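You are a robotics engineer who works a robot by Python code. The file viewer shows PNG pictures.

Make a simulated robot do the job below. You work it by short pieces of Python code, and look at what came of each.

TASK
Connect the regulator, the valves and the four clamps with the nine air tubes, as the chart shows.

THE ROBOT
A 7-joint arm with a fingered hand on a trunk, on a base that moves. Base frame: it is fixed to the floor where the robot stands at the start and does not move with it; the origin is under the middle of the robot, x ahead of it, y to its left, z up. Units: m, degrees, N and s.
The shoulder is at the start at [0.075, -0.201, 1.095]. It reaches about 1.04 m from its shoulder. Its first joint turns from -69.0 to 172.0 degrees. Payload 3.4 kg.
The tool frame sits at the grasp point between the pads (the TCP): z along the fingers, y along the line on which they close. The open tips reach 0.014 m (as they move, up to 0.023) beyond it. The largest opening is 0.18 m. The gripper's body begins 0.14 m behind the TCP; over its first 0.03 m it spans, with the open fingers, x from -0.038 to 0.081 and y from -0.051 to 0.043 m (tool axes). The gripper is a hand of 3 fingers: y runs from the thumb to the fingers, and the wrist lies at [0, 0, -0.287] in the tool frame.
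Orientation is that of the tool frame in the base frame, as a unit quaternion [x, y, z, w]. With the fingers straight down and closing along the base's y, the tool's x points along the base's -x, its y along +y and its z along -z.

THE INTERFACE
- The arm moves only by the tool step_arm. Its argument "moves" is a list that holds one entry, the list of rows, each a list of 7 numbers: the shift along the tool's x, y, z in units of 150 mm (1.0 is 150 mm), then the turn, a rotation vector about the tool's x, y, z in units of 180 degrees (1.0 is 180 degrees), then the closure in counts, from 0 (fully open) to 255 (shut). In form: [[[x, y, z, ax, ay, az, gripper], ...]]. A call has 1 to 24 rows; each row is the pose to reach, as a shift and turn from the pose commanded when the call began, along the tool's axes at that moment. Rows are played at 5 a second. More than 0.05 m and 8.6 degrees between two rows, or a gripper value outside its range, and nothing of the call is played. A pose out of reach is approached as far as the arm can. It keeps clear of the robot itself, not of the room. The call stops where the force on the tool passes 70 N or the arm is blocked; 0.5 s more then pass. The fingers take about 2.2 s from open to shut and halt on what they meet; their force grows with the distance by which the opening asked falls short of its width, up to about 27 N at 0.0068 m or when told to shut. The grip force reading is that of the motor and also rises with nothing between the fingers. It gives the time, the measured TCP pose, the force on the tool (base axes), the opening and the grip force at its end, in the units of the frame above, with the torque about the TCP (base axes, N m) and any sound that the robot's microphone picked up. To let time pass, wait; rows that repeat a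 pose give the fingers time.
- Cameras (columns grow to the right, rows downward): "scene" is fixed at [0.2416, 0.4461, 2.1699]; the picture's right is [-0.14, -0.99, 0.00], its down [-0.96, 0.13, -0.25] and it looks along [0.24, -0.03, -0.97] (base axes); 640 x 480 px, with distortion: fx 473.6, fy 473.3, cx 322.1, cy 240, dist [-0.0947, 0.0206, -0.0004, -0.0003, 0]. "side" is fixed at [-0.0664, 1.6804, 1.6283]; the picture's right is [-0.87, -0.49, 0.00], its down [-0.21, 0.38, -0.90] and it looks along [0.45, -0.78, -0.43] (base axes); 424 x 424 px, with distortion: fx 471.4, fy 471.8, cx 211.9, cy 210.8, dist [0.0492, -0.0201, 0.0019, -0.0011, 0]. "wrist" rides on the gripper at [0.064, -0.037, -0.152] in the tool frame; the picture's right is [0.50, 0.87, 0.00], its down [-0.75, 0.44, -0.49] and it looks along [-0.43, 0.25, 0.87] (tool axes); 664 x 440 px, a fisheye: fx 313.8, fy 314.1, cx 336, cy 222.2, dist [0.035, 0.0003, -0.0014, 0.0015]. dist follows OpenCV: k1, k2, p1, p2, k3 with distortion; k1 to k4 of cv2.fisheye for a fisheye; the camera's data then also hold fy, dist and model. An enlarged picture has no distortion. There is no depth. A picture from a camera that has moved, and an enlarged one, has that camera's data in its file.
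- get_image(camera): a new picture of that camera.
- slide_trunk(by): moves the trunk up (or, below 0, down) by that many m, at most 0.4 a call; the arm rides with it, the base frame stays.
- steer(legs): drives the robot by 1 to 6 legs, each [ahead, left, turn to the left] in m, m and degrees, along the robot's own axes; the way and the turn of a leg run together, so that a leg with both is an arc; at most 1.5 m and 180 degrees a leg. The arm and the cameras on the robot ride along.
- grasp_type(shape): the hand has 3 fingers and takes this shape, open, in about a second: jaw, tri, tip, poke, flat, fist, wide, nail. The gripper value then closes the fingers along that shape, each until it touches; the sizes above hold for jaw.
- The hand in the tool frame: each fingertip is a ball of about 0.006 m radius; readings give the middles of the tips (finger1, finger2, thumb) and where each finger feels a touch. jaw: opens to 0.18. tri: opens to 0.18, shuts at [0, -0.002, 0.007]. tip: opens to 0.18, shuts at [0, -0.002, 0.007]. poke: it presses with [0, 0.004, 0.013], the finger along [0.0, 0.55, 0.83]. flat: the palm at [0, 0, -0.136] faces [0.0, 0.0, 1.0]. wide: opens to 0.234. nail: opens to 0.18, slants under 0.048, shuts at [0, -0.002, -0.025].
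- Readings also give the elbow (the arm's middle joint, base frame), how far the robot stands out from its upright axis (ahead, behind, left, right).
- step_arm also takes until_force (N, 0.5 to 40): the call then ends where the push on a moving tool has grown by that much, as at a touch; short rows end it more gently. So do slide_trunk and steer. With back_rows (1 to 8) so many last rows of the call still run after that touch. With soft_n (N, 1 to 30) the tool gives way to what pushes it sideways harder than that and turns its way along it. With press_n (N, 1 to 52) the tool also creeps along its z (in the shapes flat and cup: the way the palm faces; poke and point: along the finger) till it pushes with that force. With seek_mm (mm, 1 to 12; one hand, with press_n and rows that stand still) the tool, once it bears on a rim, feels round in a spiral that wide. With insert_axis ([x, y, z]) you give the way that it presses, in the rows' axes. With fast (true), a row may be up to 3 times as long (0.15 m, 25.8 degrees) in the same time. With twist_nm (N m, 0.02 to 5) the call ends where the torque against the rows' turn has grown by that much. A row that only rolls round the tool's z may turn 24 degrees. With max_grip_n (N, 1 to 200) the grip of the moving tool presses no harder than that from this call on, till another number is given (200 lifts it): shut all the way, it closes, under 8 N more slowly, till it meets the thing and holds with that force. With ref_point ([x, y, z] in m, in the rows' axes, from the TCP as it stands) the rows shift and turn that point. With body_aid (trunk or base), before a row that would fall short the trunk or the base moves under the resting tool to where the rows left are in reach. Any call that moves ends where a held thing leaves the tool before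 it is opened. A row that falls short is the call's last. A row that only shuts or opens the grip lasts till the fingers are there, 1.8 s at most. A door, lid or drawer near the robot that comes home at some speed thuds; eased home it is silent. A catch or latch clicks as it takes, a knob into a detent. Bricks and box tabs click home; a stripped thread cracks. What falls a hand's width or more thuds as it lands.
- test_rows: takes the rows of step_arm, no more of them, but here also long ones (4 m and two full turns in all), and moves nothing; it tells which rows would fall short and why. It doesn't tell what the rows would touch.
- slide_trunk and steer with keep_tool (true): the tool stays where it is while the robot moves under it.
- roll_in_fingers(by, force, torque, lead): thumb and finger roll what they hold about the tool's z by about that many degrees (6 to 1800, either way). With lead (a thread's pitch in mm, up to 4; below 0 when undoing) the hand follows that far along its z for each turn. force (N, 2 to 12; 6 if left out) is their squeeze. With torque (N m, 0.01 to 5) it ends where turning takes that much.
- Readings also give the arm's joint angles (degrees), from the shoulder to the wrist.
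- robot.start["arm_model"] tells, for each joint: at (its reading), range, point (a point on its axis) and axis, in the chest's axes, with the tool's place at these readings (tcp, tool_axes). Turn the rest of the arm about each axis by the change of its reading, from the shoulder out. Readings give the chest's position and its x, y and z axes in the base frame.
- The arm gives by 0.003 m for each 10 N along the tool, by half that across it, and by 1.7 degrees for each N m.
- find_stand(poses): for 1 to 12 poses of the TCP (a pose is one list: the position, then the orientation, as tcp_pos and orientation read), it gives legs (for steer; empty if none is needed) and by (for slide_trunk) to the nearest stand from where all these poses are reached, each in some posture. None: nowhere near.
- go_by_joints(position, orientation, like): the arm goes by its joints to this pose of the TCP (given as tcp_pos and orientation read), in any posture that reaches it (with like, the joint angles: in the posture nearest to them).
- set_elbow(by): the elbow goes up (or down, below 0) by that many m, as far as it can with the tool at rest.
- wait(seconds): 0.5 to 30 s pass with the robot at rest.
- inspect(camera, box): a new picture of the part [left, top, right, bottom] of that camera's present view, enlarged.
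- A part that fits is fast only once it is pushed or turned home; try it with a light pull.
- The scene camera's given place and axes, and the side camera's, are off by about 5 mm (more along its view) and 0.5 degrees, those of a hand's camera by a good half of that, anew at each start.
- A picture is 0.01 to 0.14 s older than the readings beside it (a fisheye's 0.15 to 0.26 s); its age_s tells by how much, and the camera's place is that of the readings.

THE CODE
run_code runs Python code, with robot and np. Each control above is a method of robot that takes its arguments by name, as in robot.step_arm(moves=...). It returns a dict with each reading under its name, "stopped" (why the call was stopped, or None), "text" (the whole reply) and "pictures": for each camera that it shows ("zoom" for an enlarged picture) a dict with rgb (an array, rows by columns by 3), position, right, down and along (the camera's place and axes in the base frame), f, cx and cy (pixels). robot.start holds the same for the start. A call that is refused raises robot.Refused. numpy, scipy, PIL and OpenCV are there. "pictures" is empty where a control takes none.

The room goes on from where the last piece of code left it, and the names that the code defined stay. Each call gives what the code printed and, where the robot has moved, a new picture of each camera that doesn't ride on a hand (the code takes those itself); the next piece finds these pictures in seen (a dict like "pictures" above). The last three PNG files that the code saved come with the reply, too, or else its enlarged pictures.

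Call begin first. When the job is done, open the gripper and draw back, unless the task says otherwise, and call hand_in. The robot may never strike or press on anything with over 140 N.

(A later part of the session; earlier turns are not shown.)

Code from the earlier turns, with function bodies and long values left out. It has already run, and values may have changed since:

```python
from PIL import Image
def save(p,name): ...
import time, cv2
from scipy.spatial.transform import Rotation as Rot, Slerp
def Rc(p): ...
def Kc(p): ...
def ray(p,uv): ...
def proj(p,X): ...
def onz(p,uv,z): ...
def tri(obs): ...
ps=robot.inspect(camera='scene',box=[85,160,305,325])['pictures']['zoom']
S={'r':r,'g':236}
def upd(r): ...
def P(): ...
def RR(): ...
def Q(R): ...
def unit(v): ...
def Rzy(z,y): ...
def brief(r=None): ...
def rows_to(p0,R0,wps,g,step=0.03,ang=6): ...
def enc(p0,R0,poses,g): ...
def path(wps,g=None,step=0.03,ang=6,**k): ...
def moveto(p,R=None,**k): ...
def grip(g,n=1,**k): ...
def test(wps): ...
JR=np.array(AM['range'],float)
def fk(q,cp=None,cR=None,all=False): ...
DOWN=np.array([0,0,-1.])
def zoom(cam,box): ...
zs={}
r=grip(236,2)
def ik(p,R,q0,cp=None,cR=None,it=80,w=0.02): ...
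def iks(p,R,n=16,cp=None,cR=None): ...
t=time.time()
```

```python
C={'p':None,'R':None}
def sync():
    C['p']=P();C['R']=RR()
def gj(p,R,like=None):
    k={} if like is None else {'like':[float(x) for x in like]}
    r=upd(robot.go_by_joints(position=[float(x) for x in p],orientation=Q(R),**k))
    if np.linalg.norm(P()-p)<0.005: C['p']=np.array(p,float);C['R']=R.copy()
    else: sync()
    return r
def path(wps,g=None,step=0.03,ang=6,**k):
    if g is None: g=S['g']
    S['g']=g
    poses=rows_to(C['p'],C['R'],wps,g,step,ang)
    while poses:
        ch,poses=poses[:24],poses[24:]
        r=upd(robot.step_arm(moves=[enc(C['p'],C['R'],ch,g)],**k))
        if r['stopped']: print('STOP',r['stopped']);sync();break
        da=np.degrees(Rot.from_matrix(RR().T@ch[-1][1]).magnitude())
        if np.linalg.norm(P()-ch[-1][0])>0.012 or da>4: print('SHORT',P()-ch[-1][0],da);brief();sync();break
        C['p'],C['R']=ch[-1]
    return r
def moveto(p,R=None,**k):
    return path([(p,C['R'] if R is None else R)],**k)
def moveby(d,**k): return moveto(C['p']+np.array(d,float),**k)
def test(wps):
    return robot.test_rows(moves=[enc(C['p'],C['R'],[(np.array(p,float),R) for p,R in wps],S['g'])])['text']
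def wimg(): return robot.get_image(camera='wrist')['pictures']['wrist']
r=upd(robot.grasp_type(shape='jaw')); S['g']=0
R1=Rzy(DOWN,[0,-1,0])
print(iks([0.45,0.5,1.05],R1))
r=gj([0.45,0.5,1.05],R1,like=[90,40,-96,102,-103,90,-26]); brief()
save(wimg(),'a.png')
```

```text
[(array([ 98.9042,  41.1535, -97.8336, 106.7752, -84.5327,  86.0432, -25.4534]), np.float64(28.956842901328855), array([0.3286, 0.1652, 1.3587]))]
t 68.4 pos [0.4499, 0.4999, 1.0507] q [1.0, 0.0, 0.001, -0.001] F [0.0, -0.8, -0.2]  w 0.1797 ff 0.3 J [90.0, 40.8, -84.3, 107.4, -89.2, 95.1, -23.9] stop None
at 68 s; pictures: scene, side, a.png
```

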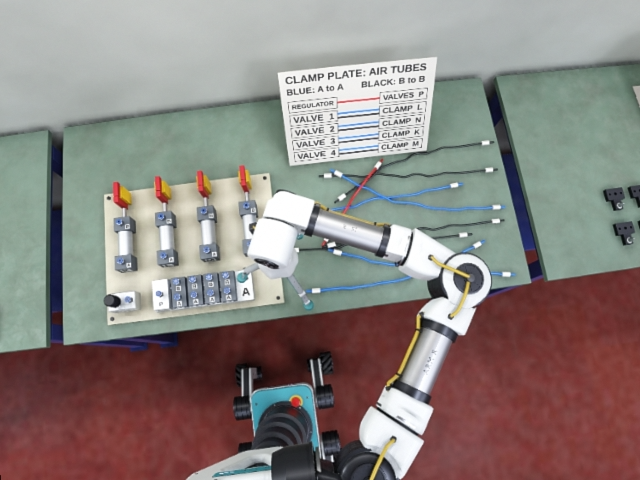

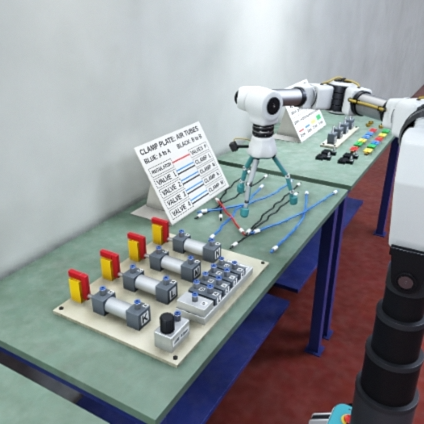

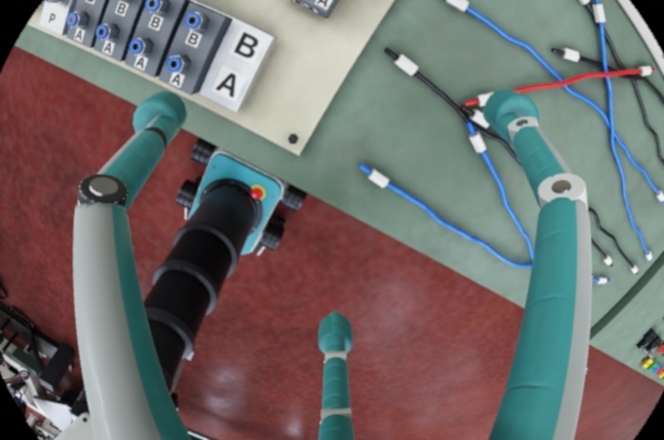

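```python
def steer(legs,**k):
    r=upd(robot.steer(legs=legs,**k)); sync(); return r
def base_to(x,y,h=0,**k):
    bx,by,bh=S['r']['robot x, y, heading']; a=np.radians(bh)
    d=np.array([[np.cos(a),np.sin(a)],[-np.sin(a),np.cos(a)]])@[x-bx,y-by]
    return steer([[float(d[0]),float(d[1]),float(h-bh) if abs(h-bh)>1.5 else 0.]],**k)
def Raz(az,z=DOWN): return Rzy(z,[np.cos(np.radians(az)),np.sin(np.radians(az)),0])
moveby([0,0,0.03])
r=base_to(0.05,0.9); brief(); print(r['robot x, y, heading'])
r=gj([0.55,0.8,1.05],R1,like=S['r']['joint angles']); brief()
p=wimg(); save(p,'a.png')
z=zoom('wrist',[170,0,500,330]);save(z,'b.png');print({k:v for k,v in z.items() if k!='rgb'})
```

```text
t 72.1 pos [0.4971, 0.8105, 1.0802] q [1.0, 0.002, 0.001, 0.003] F [-0.2, -0.8, -0.3]  w 0.1797 ff 0.1 J [92.0, 41.5, -82.6, 107.2, -86.8, 97.4, -24.5] stop None
[0.0487, 0.9008, -0.7]
t 73.2 pos [0.5492, 0.784, 1.0488] q [1.0, -0.001, 0.0, -0.006] F [0.1, -0.9, 0.1]  w 0.1797 ff 0.0 J [89.0, 38.7, -84.3, 97.5, -90.7, 94.8, -31.7] stop None
{'position': array([0.6131, 0.8168, 1.2018]), 'right': array([ 0.4989, -0.8666, -0.0115]), 'down': array([-0.7543, -0.4407,  0.4865]), 'along': array([-0.4267, -0.2341, -0.8736]), 'f': 479.9, 'cx': 334.3, 'cy': 461.7, 'age_s': 0.178}
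at 73 s; pictures: scene, side, a.png, b.png
```

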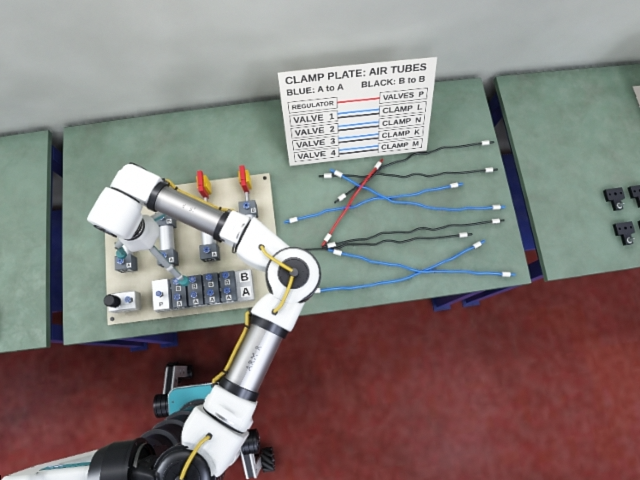

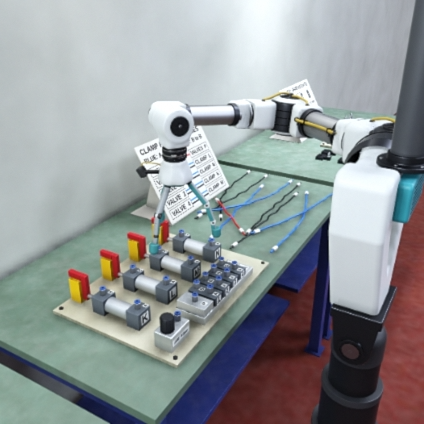

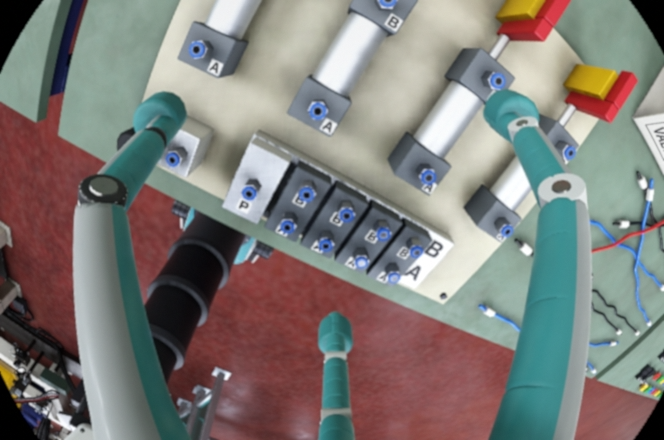

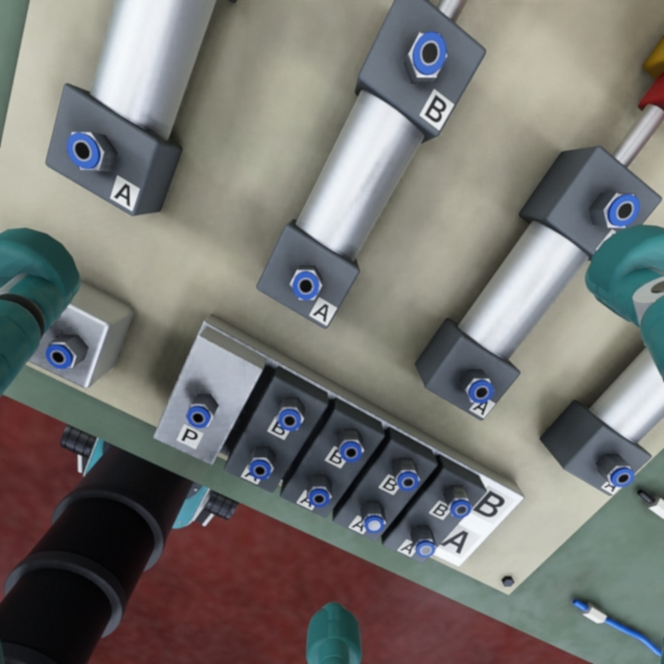

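```python
r=upd(robot.wait(seconds=0.5)); brief()
r=grip(0,2); brief()
sync()
for tgt in [[0.55,0.8,1.05],[0.6,0.8,1.05],[0.6,0.75,1.05],[0.6,0.75,1.02],[0.55,0.8,1.05]]:
    r=moveto(tgt,R1); print((P()-tgt)*1000, np.degrees(Rot.from_matrix(RR()@R1.T).as_rotvec()), r['time'])
    r=upd(robot.wait(seconds=0.5)); print('   ',(P()-tgt)*1000, (wimg()['position']-(tgt+R1@[0.064,-0.037,-0.152]))*1000)
```

```text
t 73.7 pos [0.5503, 0.8127, 1.0501] q [1.0, 0.001, 0.001, 0.003] F [-0.2, -0.2, 0.6] [0.24, 0.2, 0.2] w 0.1797 ff 0.0 J [89.1, 38.5, -84.3, 97.6, -90.8, 94.8, -31.6] stop None
t 75.7 pos [0.5496, 0.7998, 1.0496] q [1.0, 0.0, 0.0, -0.003] F [0.0, 1.0, 0.7] [-0.11, 0.02, -0.02] w 0.1797 ff 0.0 J [89.0, 38.0, -84.3, 97.3, -90.8, 94.7, -31.3] stop None
[ 0.8 -0.6  1.1] [0.     0.1146 0.    ] 76.7
    [-0.9 10.1  1.9] [-0.5  9.3  0.2]
[ 0.3  0.2 -0.6] [-0.2292  0.2292  0.    ] 78.9
    [ 0.2  0.3 -0.7] [0.1 1.4 1. ]
[ 0.5 -1.  -0.5] [-0.2292  0.2292  0.    ] 80.4
    [ 0.5 -0.7 -0.3] [-0.2 -0.7  0.5]
[ 1.7 -0.9  0.8] [-0.3438  0.2292  0.    ] 81.8
    [ 1.6 -0.9  0.6] [0.2 0.5 1.9]
[1.3 0.8 0.8] [-0.3438  0.1146  0.    ] 83.4
    [1.1 0.4 1.2] [-0.3  1.1  1.2]
at 84 s; pictures: scene, side
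```

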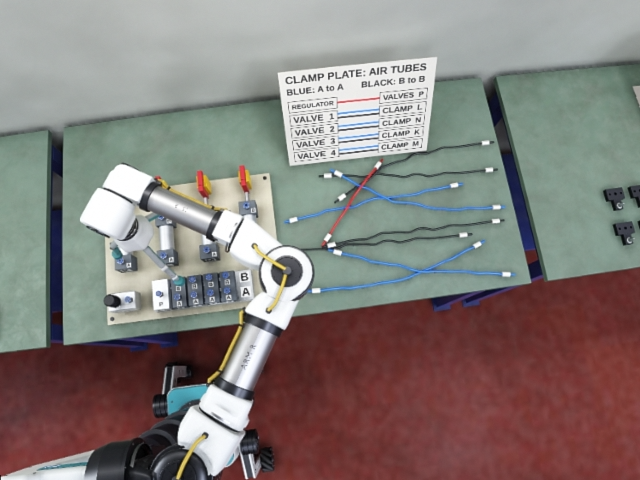

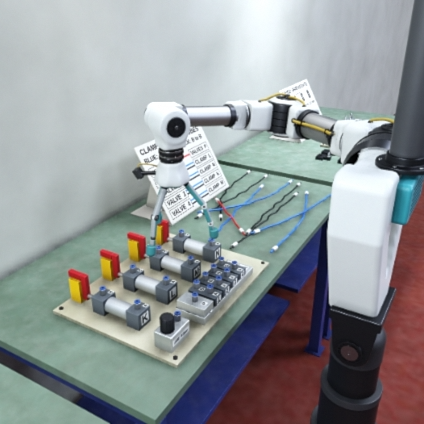

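```python
def settle(n=6):
    for i in range(n):
        p0=P(); r=upd(robot.wait(seconds=0.5))
        if np.linalg.norm(P()-p0)<0.0007: break
    return r
ports0={'R':[0.457,0.936],'P':[0.462,0.852],'1A':[0.446,0.803],'1B':[0.488,0.803],'2A':[0.446,0.758],'2B':[0.488,0.758],'3A':[0.445,0.714],'3B':[0.487,0.713],'4A':[0.4445,0.6695],'4B':[0.4865,0.668]}
for n,uv in {'KA':(107,293),'LA':(233,275),'MA':(360,259),'NA':(485,243),'KB':(104,179),'LB':(228,164),'MB':(351,148),'NB':(474,133)}.items():
    ports0[n]=list(onz(ps,uv,0.931)[:2]+[0,0.006])
ports0={k:np.r_[v,0.928] for k,v in ports0.items()}
print(ports0)
views=[]
for pos,az in [([0.55,0.8,1.04],-90),([0.52,0.72,1.02],-90),([0.54,0.9,1.02],-90),([0.66,0.88,1.04],-90),([0.66,0.72,1.04],-90),([0.62,0.72,1.04],-150),([0.55,0.78,1.02],-180),([0.55,0.78,1.04],-210),([0.55,0.8,1.04],-150),([0.55,0.8,1.04],-40),([0.55,0.8,1.04],0),([0.55,0.8,1.04],-90)]:
    R=Raz(az)
    print(test([(pos,R)]).split('\n')[0])
    r=moveto(pos,R,step=0.02,ang=6); settle()
    z=zoom('wrist',[170,20,500,350])
    views.append(dict(z=z,p=C['p'].copy(),R=C['R'].copy(),mp=P(),mR=RR()))
    print((P()-pos)*1000,S['r']['joint angles'])
def draw(p,pts,name=None,col=(255,0,0)):
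    im=np.ascontiguousarray(p['rgb'].astype('uint8')).copy()
    for k,X in pts.items():
        u=proj(p,X)
        if np.all(np.abs(u)<3000):
            cv2.drawMarker(im,tuple(int(round(x)) for x in u),col,cv2.MARKER_CROSS,8,1); cv2.putText(im,str(k),(int(u[0])+6,int(u[1])-6),0,0.4,col,1)
    if name: Image.fromarray(im).save(name)
    return im
Image.fromarray(np.hstack([draw(views[i]['z'],ports0) for i in (3,7)])).save('a.png')
```

```text
{'R': array([0.457, 0.936, 0.928]), 'P': array([0.462, 0.852, 0.928]), '1A': array([0.446, 0.803, 0.928]), '1B': array([0.488, 0.803, 0.928]), '2A': array([0.446, 0.758, 0.928]), '2B': array([0.488, 0.758, 0.928]), '3A': array([0.445, 0.714, 0.928]), '3B': array([0.487, 0.713, 0.928]), '4A': array([0.4445, 0.6695, 0.928 ]), '4B': array([0.4865, 0.668 , 0.928 ]), 'KA': array([0.5686, 0.9606, 0.928 ]), 'LA': array([0.5698, 0.8419, 0.928 ]), 'MA': array([0.569 , 0.7216, 0.928 ]), 'NA': array([0.5683, 0.6024, 0.928 ]), 'KB': array([0.6817, 0.96  , 0.928 ]), 'LB': array([0.6805, 0.8407, 0.928 ]), 'MB': array([0.6805, 0.7217, 0.928 ]), 'NB': array([0.6795, 0.602 , 0.928 ])}
every row is in reach
[0.8 1.4 1.7] [87.8, 37.8, -83.9, 97.1, -91.9, 95.0, -31.4]
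every row is in reach
[1.4 0.6 0.8] [87.3, 50.7, -85.5, 105.3, -91.9, 92.8, -36.0]
every row is in reach
[ 2.4  0.1 -0.2] [87.1, 24.9, -85.4, 92.8, -93.2, 93.7, -22.8]
every row is in reach
[ 1.4 -0.1  0.6] [89.5, 19.3, -84.7, 67.8, -93.2, 94.4, -42.2]
every row is in reach
[ 0.2 -0.2  0.2] [89.0, 37.7, -83.9, 75.2, -93.0, 94.8, -53.2]
every row is in reach
[ 0.8 -0.2  1.9] [88.7, 41.8, -83.9, 84.4, -92.2, 94.9, 11.8]
every row is in reach
[ 1.3 -0.2 -0.1] [87.2, 40.7, -85.1, 98.3, -92.6, 93.1, 56.9]
every row is in reach
[ 0.2 -0.8  0.9] [88.2, 40.5, -83.6, 97.8, -91.3, 95.4, 86.6]
every row is in reach
[ 1.3 -0.1  0.7] [88.0, 37.8, -83.4, 96.9, -91.6, 95.6, 28.6]
every row is in reach
[ 0.5 -0.3 -0.2] [89.0, 38.0, -85.0, 97.2, -90.9, 94.5, -81.3]
every row is in reach
[ 2.   0.3 -0.2] [88.8, 37.9, -84.7, 97.1, -91.2, 94.7, -121.6]
every row is in reach
[1.1 1.8 0.9] [88.2, 37.9, -84.0, 97.0, -91.4, 95.0, -31.5]
at 117 s; pictures: scene, side, a.png
```

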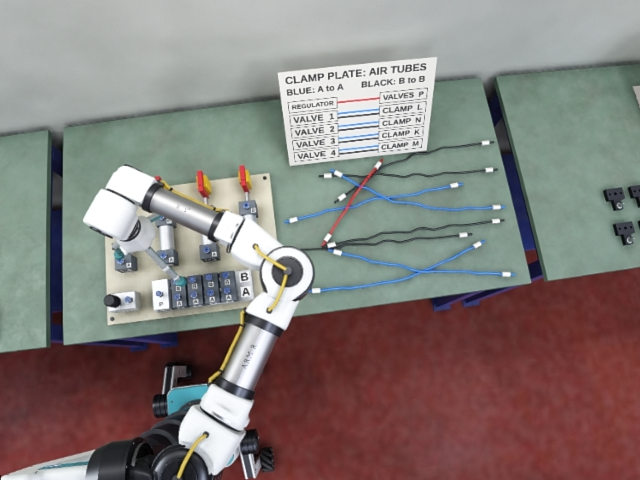

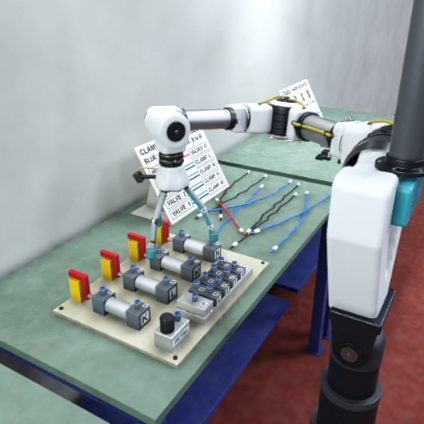

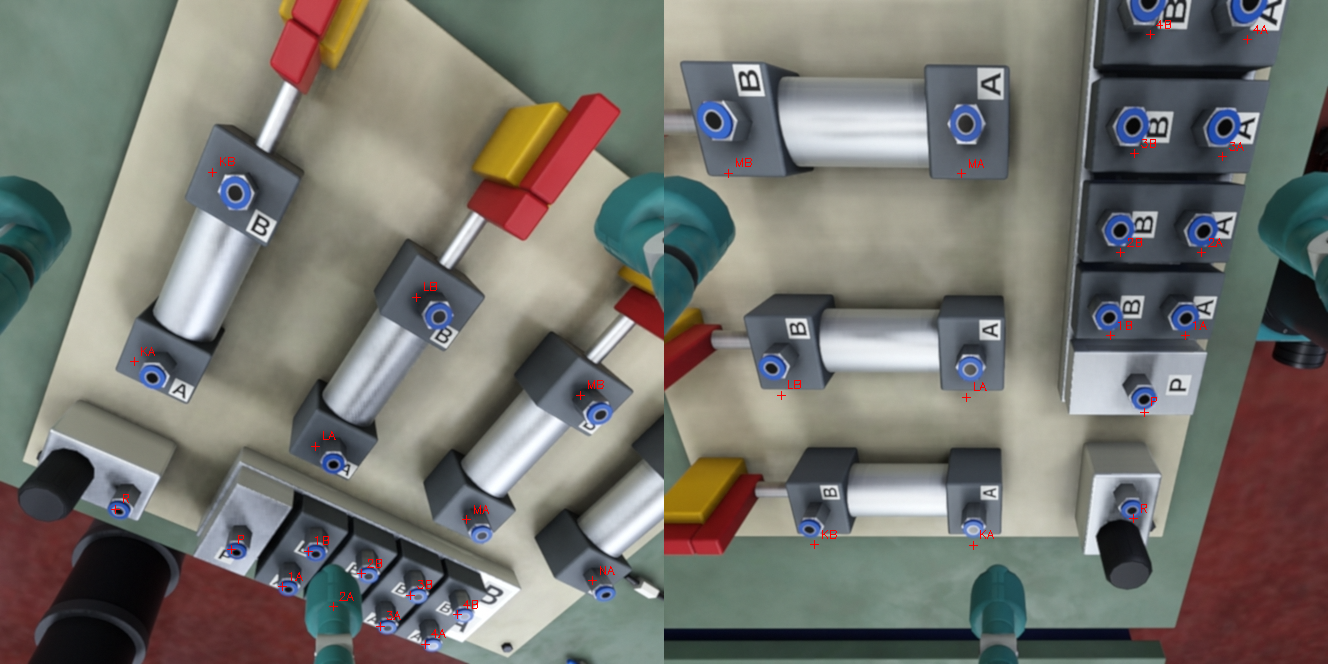

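```python
from scipy.optimize import least_squares
from scipy import ndimage as ndi
def bluemask(im):
    f=im.astype(float); r,g,b=f[...,0],f[...,1],f[...,2]
    return (b-r>45)&(b-g>28)&(b>80)
def rings(p,up=1):
    im=p['rgb'].astype('uint8'); m=bluemask(im); lab,n=ndi.label(m); out=[]
    for i,sl in enumerate(ndi.find_objects(lab)):
        s=lab[sl]==i+1; f=ndi.binary_fill_holes(s); h=f&~s
        if s.sum()<40 or h.sum()<15: continue
        hl,hn=ndi.label(h); k=np.argmax(np.bincount(hl.ravel())[1:])+1; h=hl==k
        y,x=np.nonzero(h)
        if len(x)<15: continue
        out.append((x.mean()+sl[1].start,y.mean()+sl[0].start,len(x),f.sum()))
    return np.array(out).reshape(-1,4)
for k in ports0:
    ports0[k][1]-=0.016 if k[0] in 'KLMN' else 0.009
    ports0[k][2]=0.932 if k[0] in 'KLMN' else 0.928
names=list(ports0)
obs=[]
for i,v in enumerate(views):
    d=rings(v['z'])
    for j,k in enumerate(names):
        u=proj(v['z'],ports0[k]); dd=np.linalg.norm(d[:,:2]-u,axis=1)
        if dd.min()<13: obs.append((i,j,*d[dd.argmin(),:2]))
obs=np.array(obs); print(len(obs),np.bincount(obs[:,1].astype(int)))
# nominal mount
Rm0=np.mean([v['mR'].T@Rc(v['z']) for v in views],0); tm0=np.mean([v['mR'].T@(v['z']['position']-v['mp']) for v in views],0)
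U,_,Vt=np.linalg.svd(Rm0);Rm0=U@Vt
print(Rm0,tm0, np.std([v['mR'].T@(v['z']['position']-v['mp']) for v in views],0))
nv=len(views);npt=len(names)
def res(x,full=False):
    Rm=Rm0@Rot.from_rotvec(x[:3]).as_matrix();tm=tm0+x[3:6];X=x[6:6+3*npt].reshape(-1,3);dv=x[6+3*npt:].reshape(-1,6)
    e=[]
    for i,v in enumerate(views):
        o=obs[obs[:,0]==i]
        Rt=Rot.from_rotvec(dv[i,3:]).as_matrix()@v['mR']; pt=v['mp']+dv[i,:3]
        c=(X[o[:,1].astype(int)]-(pt+Rt@tm))@(Rt@Rm)
        e.append((c[:,:2]/c[:,2:]*v['z']['f']+[v['z']['cx'],v['z']['cy']]-o[:,2:]).ravel())
    e=np.concatenate(e)
    if full: return e
    return np.r_[e/0.5,(dv[:,:3]/0.0006).ravel(),(dv[:,3:]/0.002).ravel(),x[:3]/0.006,x[3:6]/0.003]
x0=np.r_[np.zeros(6),np.array([ports0[k] for k in names]).ravel(),np.zeros(6*nv)]
sol=least_squares(res,x0,loss='soft_l1',x_scale=0.001); x=sol.x
print('rms',res(x,True).std(),'mount',np.degrees(x[:3]),x[3:6]*1000)
PORT={k:x[6+3*j:9+3*j].copy() for j,k in enumerate(names)}
for k in PORT: print(k,PORT[k])
dv=x[6+3*npt:].reshape(-1,6);print(np.c_[dv[:,:3]*1000,np.degrees(dv[:,3:])])
RM=Rm0@Rot.from_rotvec(x[:3]).as_matrix();TM=tm0+x[3:6]
cov=np.linalg.inv(sol.jac.T@sol.jac);print(np.sqrt(np.diag(cov))[:12]*1000)
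```

```text
161 [ 5  9 12 12 11 12 12 12 10 10  8 11 12  7  2  7  7  2]
[[ 0.5001 -0.7541 -0.4257]
 [ 0.866   0.4357  0.2455]
 [ 0.0004 -0.4914  0.8709]] [ 0.0629 -0.0366 -0.153 ] [0.0009 0.0008 0.0007]
rms 0.07338101743222744 mount [-0.3319  0.1499  0.3113] [-1.0695  0.9615  0.0849]
R [0.4588 0.931  0.9311]
P [0.4626 0.8458 0.9311]
1A [0.4469 0.7959 0.931 ]
1B [0.489  0.7953 0.9309]
2A [0.4463 0.7508 0.9309]
2B [0.4884 0.7503 0.9309]
3A [0.4457 0.7056 0.9309]
3B [0.4878 0.7052 0.931 ]
4A [0.4451 0.6606 0.9309]
4B [0.4873 0.6601 0.9309]
KA [0.5671 0.9445 0.9342]
LA [0.5656 0.8244 0.934 ]
MA [0.564  0.7042 0.9339]
NA [0.5625 0.5839 0.9339]
KB [0.6794 0.9431 0.9346]
LB [0.6778 0.823  0.9342]
MB [0.6763 0.7028 0.9341]
NB [0.6747 0.5824 0.9337]
[[ 0.6084 -0.759  -0.8942  0.0177 -0.086  -0.0132]
 [-0.5838 -0.0838  0.3111 -0.0019 -0.0018 -0.0146]
 [-0.3805 -0.2069  0.4822 -0.0532  0.031  -0.025 ]
 [ 0.135   0.139  -0.4203  0.0498 -0.0327  0.0102]
 [ 0.0524  0.0964  0.2361  0.0135 -0.009   0.0162]
 [ 0.0969 -0.1126 -0.4013 -0.0521 -0.0047 -0.0254]
 [-0.3263  0.4778  0.6513  0.0328  0.0215 -0.0087]
 [ 0.5025  0.49   -0.2798  0.0241 -0.032   0.0671]
 [ 0.4371 -0.1316 -0.4118  0.0188 -0.0043 -0.02  ]
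 [-0.1405  0.751   0.3077 -0.0655  0.0196  0.0265]
 [-0.8318  0.0791  0.1913  0.0382  0.0058 -0.0504]
 [ 0.2175 -1.271  -0.     -0.0307  0.0309  0.0274]]
[1.4009 1.8108 2.6199 0.5163 0.5218 3.0006 0.6637 0.6257 3.1503 0.4919 0.458  3.1342]
at 117 s; pictures: none, as the robot has not moved
```

```python
def fixcam(p,mp=None,mR=None):
    # camera pose from tool pose and calibrated mount
    mp=P() if mp is None else mp; mR=RR() if mR is None else mR
    q=dict(p); R=mR@RM; q['position']=mp+mR@TM; q['right'],q['down'],q['along']=R[:,0],R[:,1],R[:,2]; q['tp']=mp; q['tR']=mR
    return q
def wz(box=(170,20,500,350)): return fixcam(zoom('wrist',box))
def wi(): return fixcam(wimg())
def wz_at(X,half=40):
    p=wi(); u=proj(p,X); u=np.clip(u,[half,half],[664-half,440-half])
    return wz([u[0]-half,u[1]-half,u[0]+half,u[1]+half])
moveto([0.55,0.75,1.08],R1)
r=base_to(0.05,0.6); settle(12); sync(); brief()
r=moveto([0.58,0.40,1.0],R1,step=0.02); settle(); brief()
va=wz([140,0,530,390]); save(va,'a.png')
va1=wz_at([0.41,0.45,0.86],35); save(va1,'b.png')
r=moveto([0.72,0.38,0.98],R1,step=0.02); settle(); brief()
vb=wz([140,0,530,390]); save(vb,'c.png')
```

```text
t 127.2 pos [0.5525, 0.4509, 1.0804] q [1.0, 0.001, 0.0, 0.001] F [-0.6, 0.1, -0.4] [-0.17, -0.02, -0.33] w 0.1797 ff 0.1 J [91.1, 43.8, -81.9, 98.1, -88.8, 98.7, -36.0] stop None
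t 129.3 pos [0.5805, 0.3997, 0.9984] q [1.0, 0.001, 0.0, 0.001] F [0.0, -0.3, -0.1] [-0.18, 0.52, 0.12] w 0.1797 ff 0.0 J [84.3, 48.3, -84.2, 93.9, -94.5, 91.7, -45.1] stop None
t 132.0 pos [0.7195, 0.3782, 0.9799] q [1.0, 0.001, 0.0, 0.001] F [-0.2, -0.4, -0.4] [-0.08, -0.18, 0.07] w 0.1797 ff 0.0 J [84.4, 34.1, -84.0, 59.0, -96.1, 89.6, -65.8] stop None
at 132 s; pictures: scene, side, a.png, b.png, c.png
```

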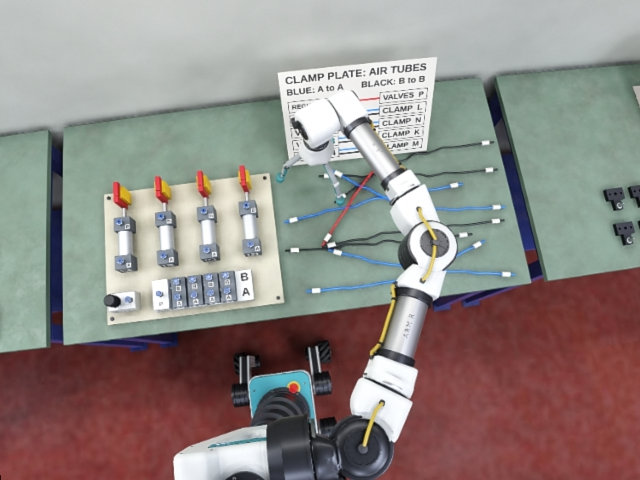

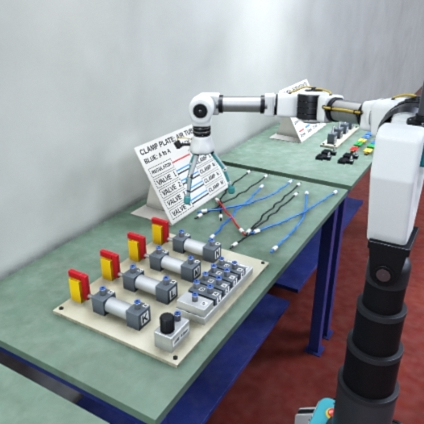

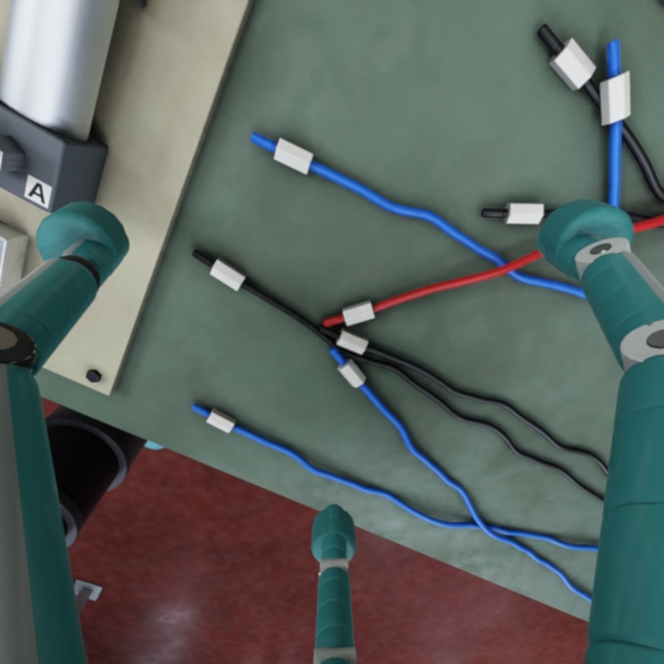

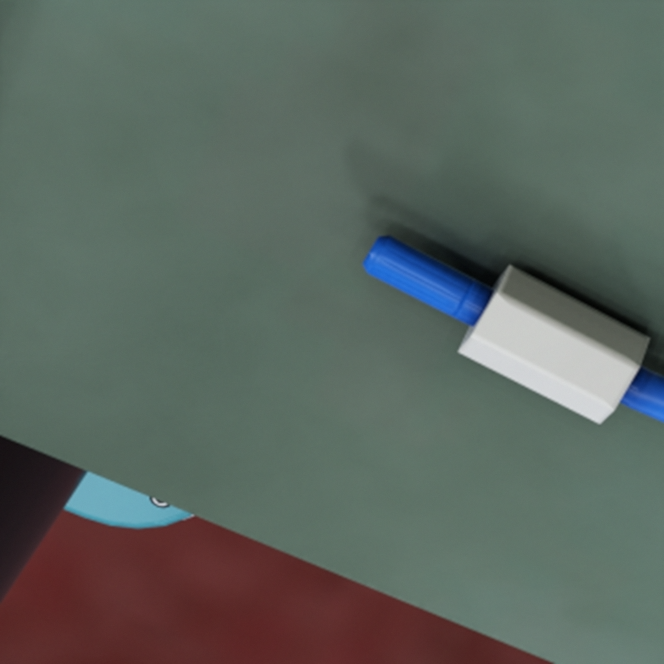

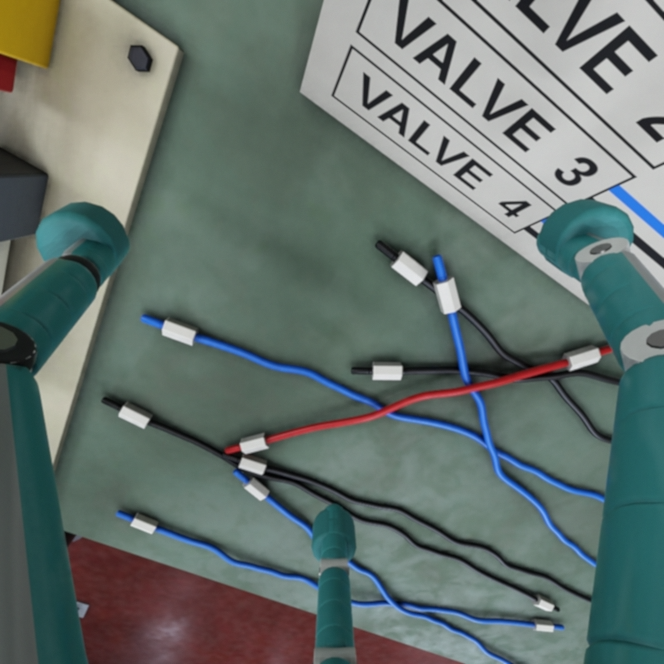

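```python
r=moveto([0.5,0.46,0.96],R1,step=0.02); settle(); brief()
for n,a,b in [('blue tip',(252,137),(142,318)),('blue sl',(293,155),(179,330)),('blk tip',(193,253),(104,400)),('blk sl',(227,274),(134,413)),('b2 tip',(192,407),(117,513)),('b2 sl',(221,420),(144,522)),('red tip',(324,323),(225,451)),('red sl',(358,313),(254,443)),('k',(482,213),(352,371)),('k sl',(525,213),(387,371))]:
    print(n,tri([(va,a),(vb,b)]))
vc=wz_at([0.41,0.43,0.865],30); save(vc,'a.png')
vd=wz([140,0,530,390]); save(vd,'b.png')
```

```text
t 135.4 pos [0.5001, 0.4588, 0.9617] q [1.0, 0.002, -0.001, 0.002] F [0.4, -0.6, 1.1] [0.16, -0.36, -0.59] w 0.1797 ff 0.2 J [81.2, 46.8, -86.4, 108.2, -97.4, 89.2, -29.2] stop None
blue tip (array([0.6324, 0.4865, 0.8643]), [0.0003889665837407716, 0.0003889665837406821])
blue sl (array([0.6366, 0.4604, 0.8639]), [0.00020964723875368038, 0.00020964723875385486])
blk tip (array([0.5477, 0.4944, 0.8627]), [0.0009299747886493087, 0.0009299747886494978])
blk sl (array([0.5455, 0.4692, 0.8606]), [0.0001443288762133728, 0.00014432887621321455])
b2 tip (array([0.4236, 0.4515, 0.8627]), [0.00037867339597022763, 0.0003786733959701531])
b2 sl (array([0.4224, 0.4246, 0.8615]), [4.176316765923159e-05, 4.176316765929351e-05])
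red tip (array([0.5493, 0.3891, 0.8651]), [0.0002960275880685074, 0.00029602758806843203])
red sl (array([0.569 , 0.3704, 0.8641]), [0.00013672599805873015, 0.00013672599805863121])
k (array([0.6706, 0.3333, 0.8633]), [0.0007298448029397812, 0.0007298448029397212])
k sl (array([0.6849, 0.3098, 0.8658]), [2.6287002711151342e-05, 2.6287002711146592e-05])
at 135 s; pictures: scene, side, a.png, b.png
```

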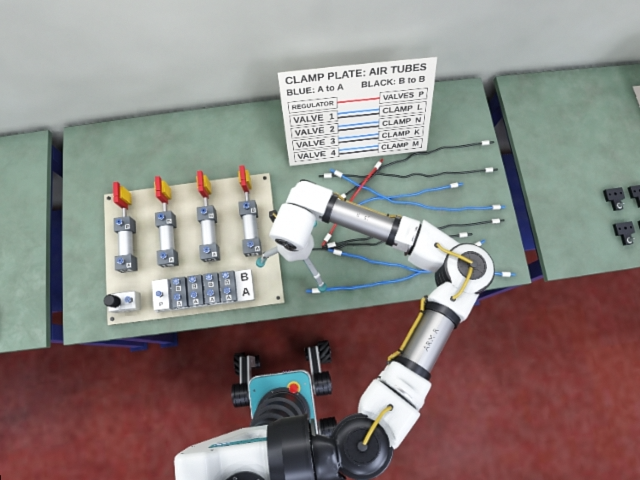

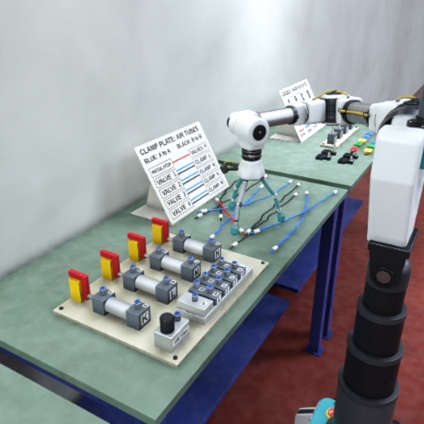

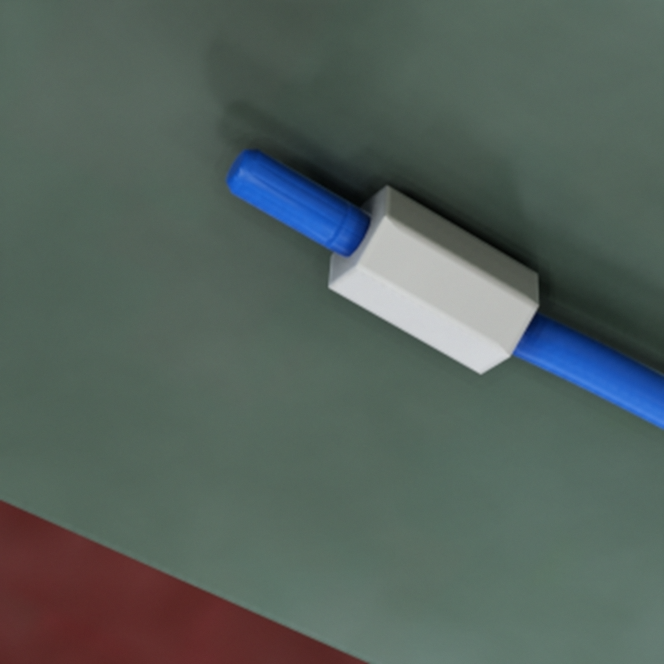

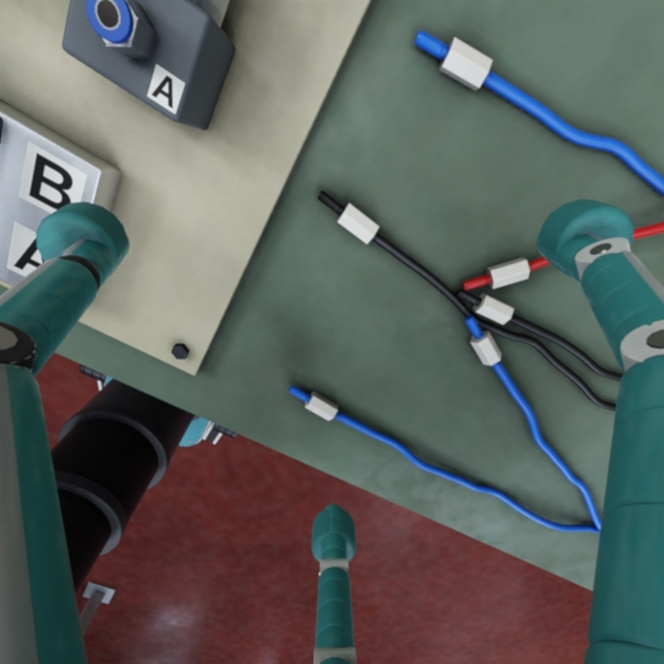

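```python
cor=[((511,265),(387,185)),((495,291),(381,221)),((474,327),(356,265)),((458,352),(329,287)),((650,338),(537,272)),((641,365),(540,310)),((617,403),(511,357)),((600,423),(481,374))]
Xs=np.array([tri([(va1,a),(vc,b)])[0] for a,b in cor]);print(Xs)
print('len',np.linalg.norm(Xs[4:]-Xs[:4],axis=1),'corner-corner',np.linalg.norm(Xs[0]-Xs[3]),np.linalg.norm(Xs[4]-Xs[7]))
zc=Xs[[0,3,4,7],2].mean()
print('tip',onz(vc,(236,170),zc),'mark',onz(vc,(340,222),zc+0.002),'front',(Xs[0]+Xs[3])/2, 'dia',np.linalg.norm(onz(vc,(300,177),zc)-onz(vc,(278,222),zc)))
print('plate corner',tri([(va,(111,395)),(vd,(196,375))]))
print('edge',onz(vd,[(190,414),(590,591)],0.856), onz(va,[(140,436),(590,622)],0.856))
print('plate edge',onz(vd,[(196,375),(372,0),(80,322)],0.864))
# tube lengths from the scene picture
sc=robot.start['pictures']['scene']
def cpx(pts): return [(275+x*250/640,125+y*250/640) for x,y in pts]
pc=robot.inspect(camera='scene',box=[275,125,525,312])['pictures']['zoom']
T={'red':[(272,92),(215,160),(170,235),(120,308)],
'blue_a':[(140,119),(215,160),(260,181),(300,200),(360,205),(410,217),(460,218),(500,212),(585,212)],
'blue_b':[(24,251),(100,234),(130,222),(190,213),(260,190),(330,183),(380,171),(410,168),(476,153)],
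'blue_c':[(134,320),(200,337),(260,353),(320,360),(365,374),(470,374),(520,381),(613,384)],
'blue_d':[(79,424),(190,416),(260,405),(310,399),(365,378),(410,357),(465,335),(480,321),(533,297)],
'blk_a':[(110,134),(250,134),(280,129),(330,136),(360,129),(400,132),(470,125),(567,116)],
'blk_b':[(150,201),(215,160),(270,112),(330,93),(355,76),(385,76),(420,62),(480,58),(557,46)],
'blk_c':[(120,312),(230,292),(270,279),(340,276),(370,266),(405,268),(455,256),(490,257),(583,245)],
'blk_d':[(26,322),(130,318),(190,308),(250,307),(285,297),(320,300),(360,293),(410,292),(440,286),(499,281)]}
for k,v in T.items():
    X=onz(pc,v,0.86); print(k,round(np.linalg.norm(np.diff(X,axis=0),axis=1).sum(),3),X[0],X[-1])
for a,b in ['1L','2N','3K','4M']:
    print(a,b,[round(np.linalg.norm(PORT[a+s]-PORT[b+s]),3) for s in 'AB'])
print(np.linalg.norm(PORT['R']-PORT['P']))
r=grip(225,2)
r=moveto([0.47,0.46,0.885],R1,step=0.015); settle()
r=moveto([0.47,0.46,0.862],R1,step=0.002,until_force=3); brief(); print(r['text'])
r=upd(robot.wait(seconds=1)); brief()
```

```text
[[0.4283 0.4339 0.8587]
 [0.4276 0.4341 0.8654]
 [0.4223 0.4344 0.8679]
 [0.4169 0.4351 0.8666]
 [0.4268 0.4124 0.8592]
 [0.4266 0.412  0.8663]
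 [0.4207 0.4125 0.8687]
 [0.415  0.4133 0.8664]]
len [0.0216 0.0221 0.0219 0.0218] corner-corner 0.013925625937060513 0.013911075799019216
tip [0.4224 0.4504 0.8627] mark [0.4233 0.437  0.8647] front [0.4226 0.4345 0.8627] dia 0.006765261262439957
plate corner (array([0.3988, 0.5161, 0.8616]), [0.0010933471803703512, 0.0010933471803704197])
edge [[0.3584 0.5079 0.856 ]
 [0.3531 0.0455 0.856 ]] [[ 0.3637  0.4835  0.856 ]
 [ 0.3561 -0.1284  0.856 ]]
plate edge [[0.3994 0.5153 0.864 ]
 [0.6311 0.5126 0.864 ]
 [0.399  0.5968 0.864 ]]
red 0.321 [0.792  0.1866 0.86  ] [0.555  0.4016 0.86  ]
blue_a 0.543 [0.7793 0.3468 0.86  ] [ 0.5948 -0.1472  0.86  ]
blue_b 0.543 [0.6367 0.5016 0.86  ] [ 0.6833 -0.0374  0.86  ]
blue_c 0.543 [0.539  0.3879 0.86  ] [ 0.3935 -0.1314  0.86  ]
blue_d 0.543 [0.4304 0.4646 0.86  ] [ 0.5037 -0.0651  0.86  ]
blk_a 0.544 [0.7654 0.3845 0.86  ] [ 0.7142 -0.1537  0.86  ]
blk_b 0.545 [0.6768 0.3497 0.86  ] [ 0.804  -0.1624  0.86  ]
blk_c 0.542 [0.5504 0.4023 0.86  ] [ 0.5562 -0.1357  0.86  ]
blk_d 0.543 [0.5534 0.5091 0.86  ] [ 0.5274 -0.0309  0.86  ]
1 L [np.float64(0.122), np.float64(0.191)]
2 N [np.float64(0.203), np.float64(0.251)]
3 K [np.float64(0.268), np.float64(0.305)]
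4 M [np.float64(0.127), np.float64(0.194)]
0.08531102598408995
STOP stopped in row 12: the force on the tool changed by as much as was asked; the commanded pose now lies on the row's line, as far along as the tool got
t 143.6 pos [0.47, 0.4599, 0.8634] q [1.0, 0.002, -0.001, 0.002] F [-0.1, 0.5, 0.1]  w 0.0221 ff 0.0 J [72.4, 47.1, -90.5, 109.6, -106.7, 81.6, -26.6] stop stopped in row 12: the force on the tool changed by as much as was asked; the commanded pose now lies on the row's line, as far along as the tool got
    ['touch: [-, -, [0.0007, -0.0193, 0.014]]', "stopped in row 12: the force on the tool changed by as much as was asked; the commanded pose now lies on the row's line, as far along as the tool got"]
time: 143.6
tcp_pos: [0.47, 0.4599, 0.8634]
orientation: [1.0, 0.002, -0.001, 0.002]
force: [-0.1, 0.5, 0.1]
torque: [-0.01, 0.02, -0.02]
gripper_width: 0.0221
finger_force: 0.0
shape: jaw
fingertips: [[0.0153, 0.0094, 0.0073], [-0.015, 0.0082, 0.0056], [0.0003, -0.0173, 0.0071]]
touch: [-, -, [0.0007, -0.0193, 0.014]]
joint angles: [72.4, 47.1, -90.5, 109.6, -106.7, 81.6, -26.6]
elbow: [0.3403, 0.1353, 1.2167]
joints allow a turn about the tool's z of: [220.0, -140.0]
trunk travel left (down, up): [-0.413, 0.129]
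robot x, y, heading: [0.0489, 0.5997, -0.5]
stands out: [0.529, 0.275, 0.265, 0.535]
chest position: [0.0586, 0.5936, 1.3057]
chest axes: [[0.9999, -0.0049, -0.0139], [0.005, 1.0, 0.0042], [0.0139, -0.0042, 0.9999]]
stopped in row 12: the force on the tool changed by as much as was asked; the commanded pose now lies on the row's line, as far along as the tool got
t 144.6 pos [0.4701, 0.4599, 0.8634] q [1.0, 0.002, -0.001, 0.002] F [0.2, -0.3, -0.1] [-0.07, -0.1, 0.61] w 0.0227 ff 0.1 J [72.4, 47.1, -90.5, 109.6, -106.7, 81.6, -26.6] stop None
at 145 s; pictures: scene, side, 194_zoom.png
```

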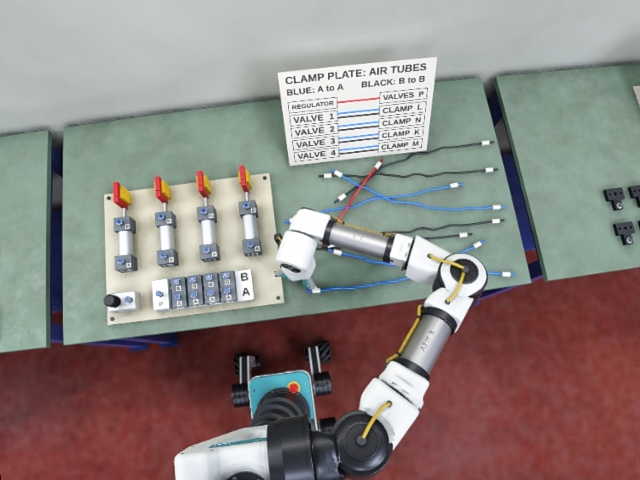

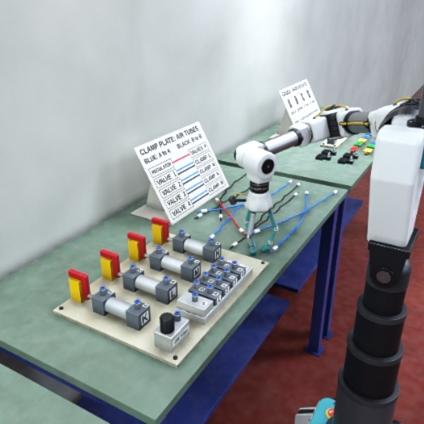

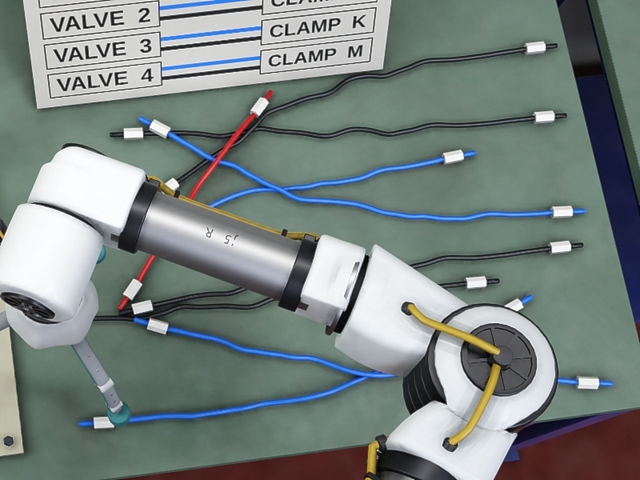

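```python
r=moveto([0.47,0.46,0.95],R1,step=0.02)
r=moveto([0.5,0.6,1.03],R1,step=0.02,g=0); settle()
def tilt(R,axis,deg): return Rot.from_rotvec(unit(axis)*np.radians(deg)).as_matrix()@R
cands=[([0.52,0.66,1.04],R1),([0.48,0.68,1.04],tilt(R1,[0,1,0],-35)),([0.46,0.66,1.04],tilt(R1,[0,1,0],-50)),([0.52,0.62,1.05],tilt(R1,[1,0,0],40)),([0.50,0.60,1.05],tilt(Raz(-180),[1,0,0],30)),([0.52,0.72,1.05],tilt(Raz(-150),[1,0,0],-25)),([0.52,0.66,1.04],R1)]
for pos,R in cands:
    t=test([(pos,R)]).split('\n')[0]; print(t)
    if 'every row' not in t: continue
    r=moveto(pos,R,step=0.02,ang=5); settle()
    z=zoom('wrist',[170,20,500,350])
    views.append(dict(z=z,p=C['p'].copy(),R=C['R'].copy(),mp=P(),mR=RR()))
    print((P()-pos)*1000,S['r']['joint angles'])
Image.fromarray(np.hstack([draw(fixcam(v['z'],v['mp'],v['mR']),PORT) for v in views[14:16]])).save('a.png')
```

```text
every row is in reach
[ 0.9 -2.9  2.3] [87.9, 17.3, -82.6, 91.5, -92.6, 96.6, -16.2]
every row is in reach
[ 0.9 -2.1  1.2] [93.3, 10.9, -90.7, 121.4, -121.2, 100.0, 17.8]
every row is in reach
[ 0.5 -1.1  1.2] [100.2, 2.7, -102.9, 131.6, -130.4, 106.2, 37.5]
every row is in reach
[ 1.1 -2.1  2.8] [85.3, 49.5, -93.0, 106.4, -69.5, 52.0, -43.0]
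every row is in reach
[ 1.3 -0.7  1.9] [101.4, 47.2, -106.7, 109.9, -68.8, 53.7, 54.1]
every row is in reach
[-0.2 -2.6  2.2] [109.8, -12.3, -115.0, 65.4, -68.6, 96.6, 39.8]
every row is in reach
[-1.1 -1.9  0.4] [105.8, 16.5, -105.2, 92.3, -76.1, 78.8, -17.6]
at 173 s; pictures: scene, side, a.png
```

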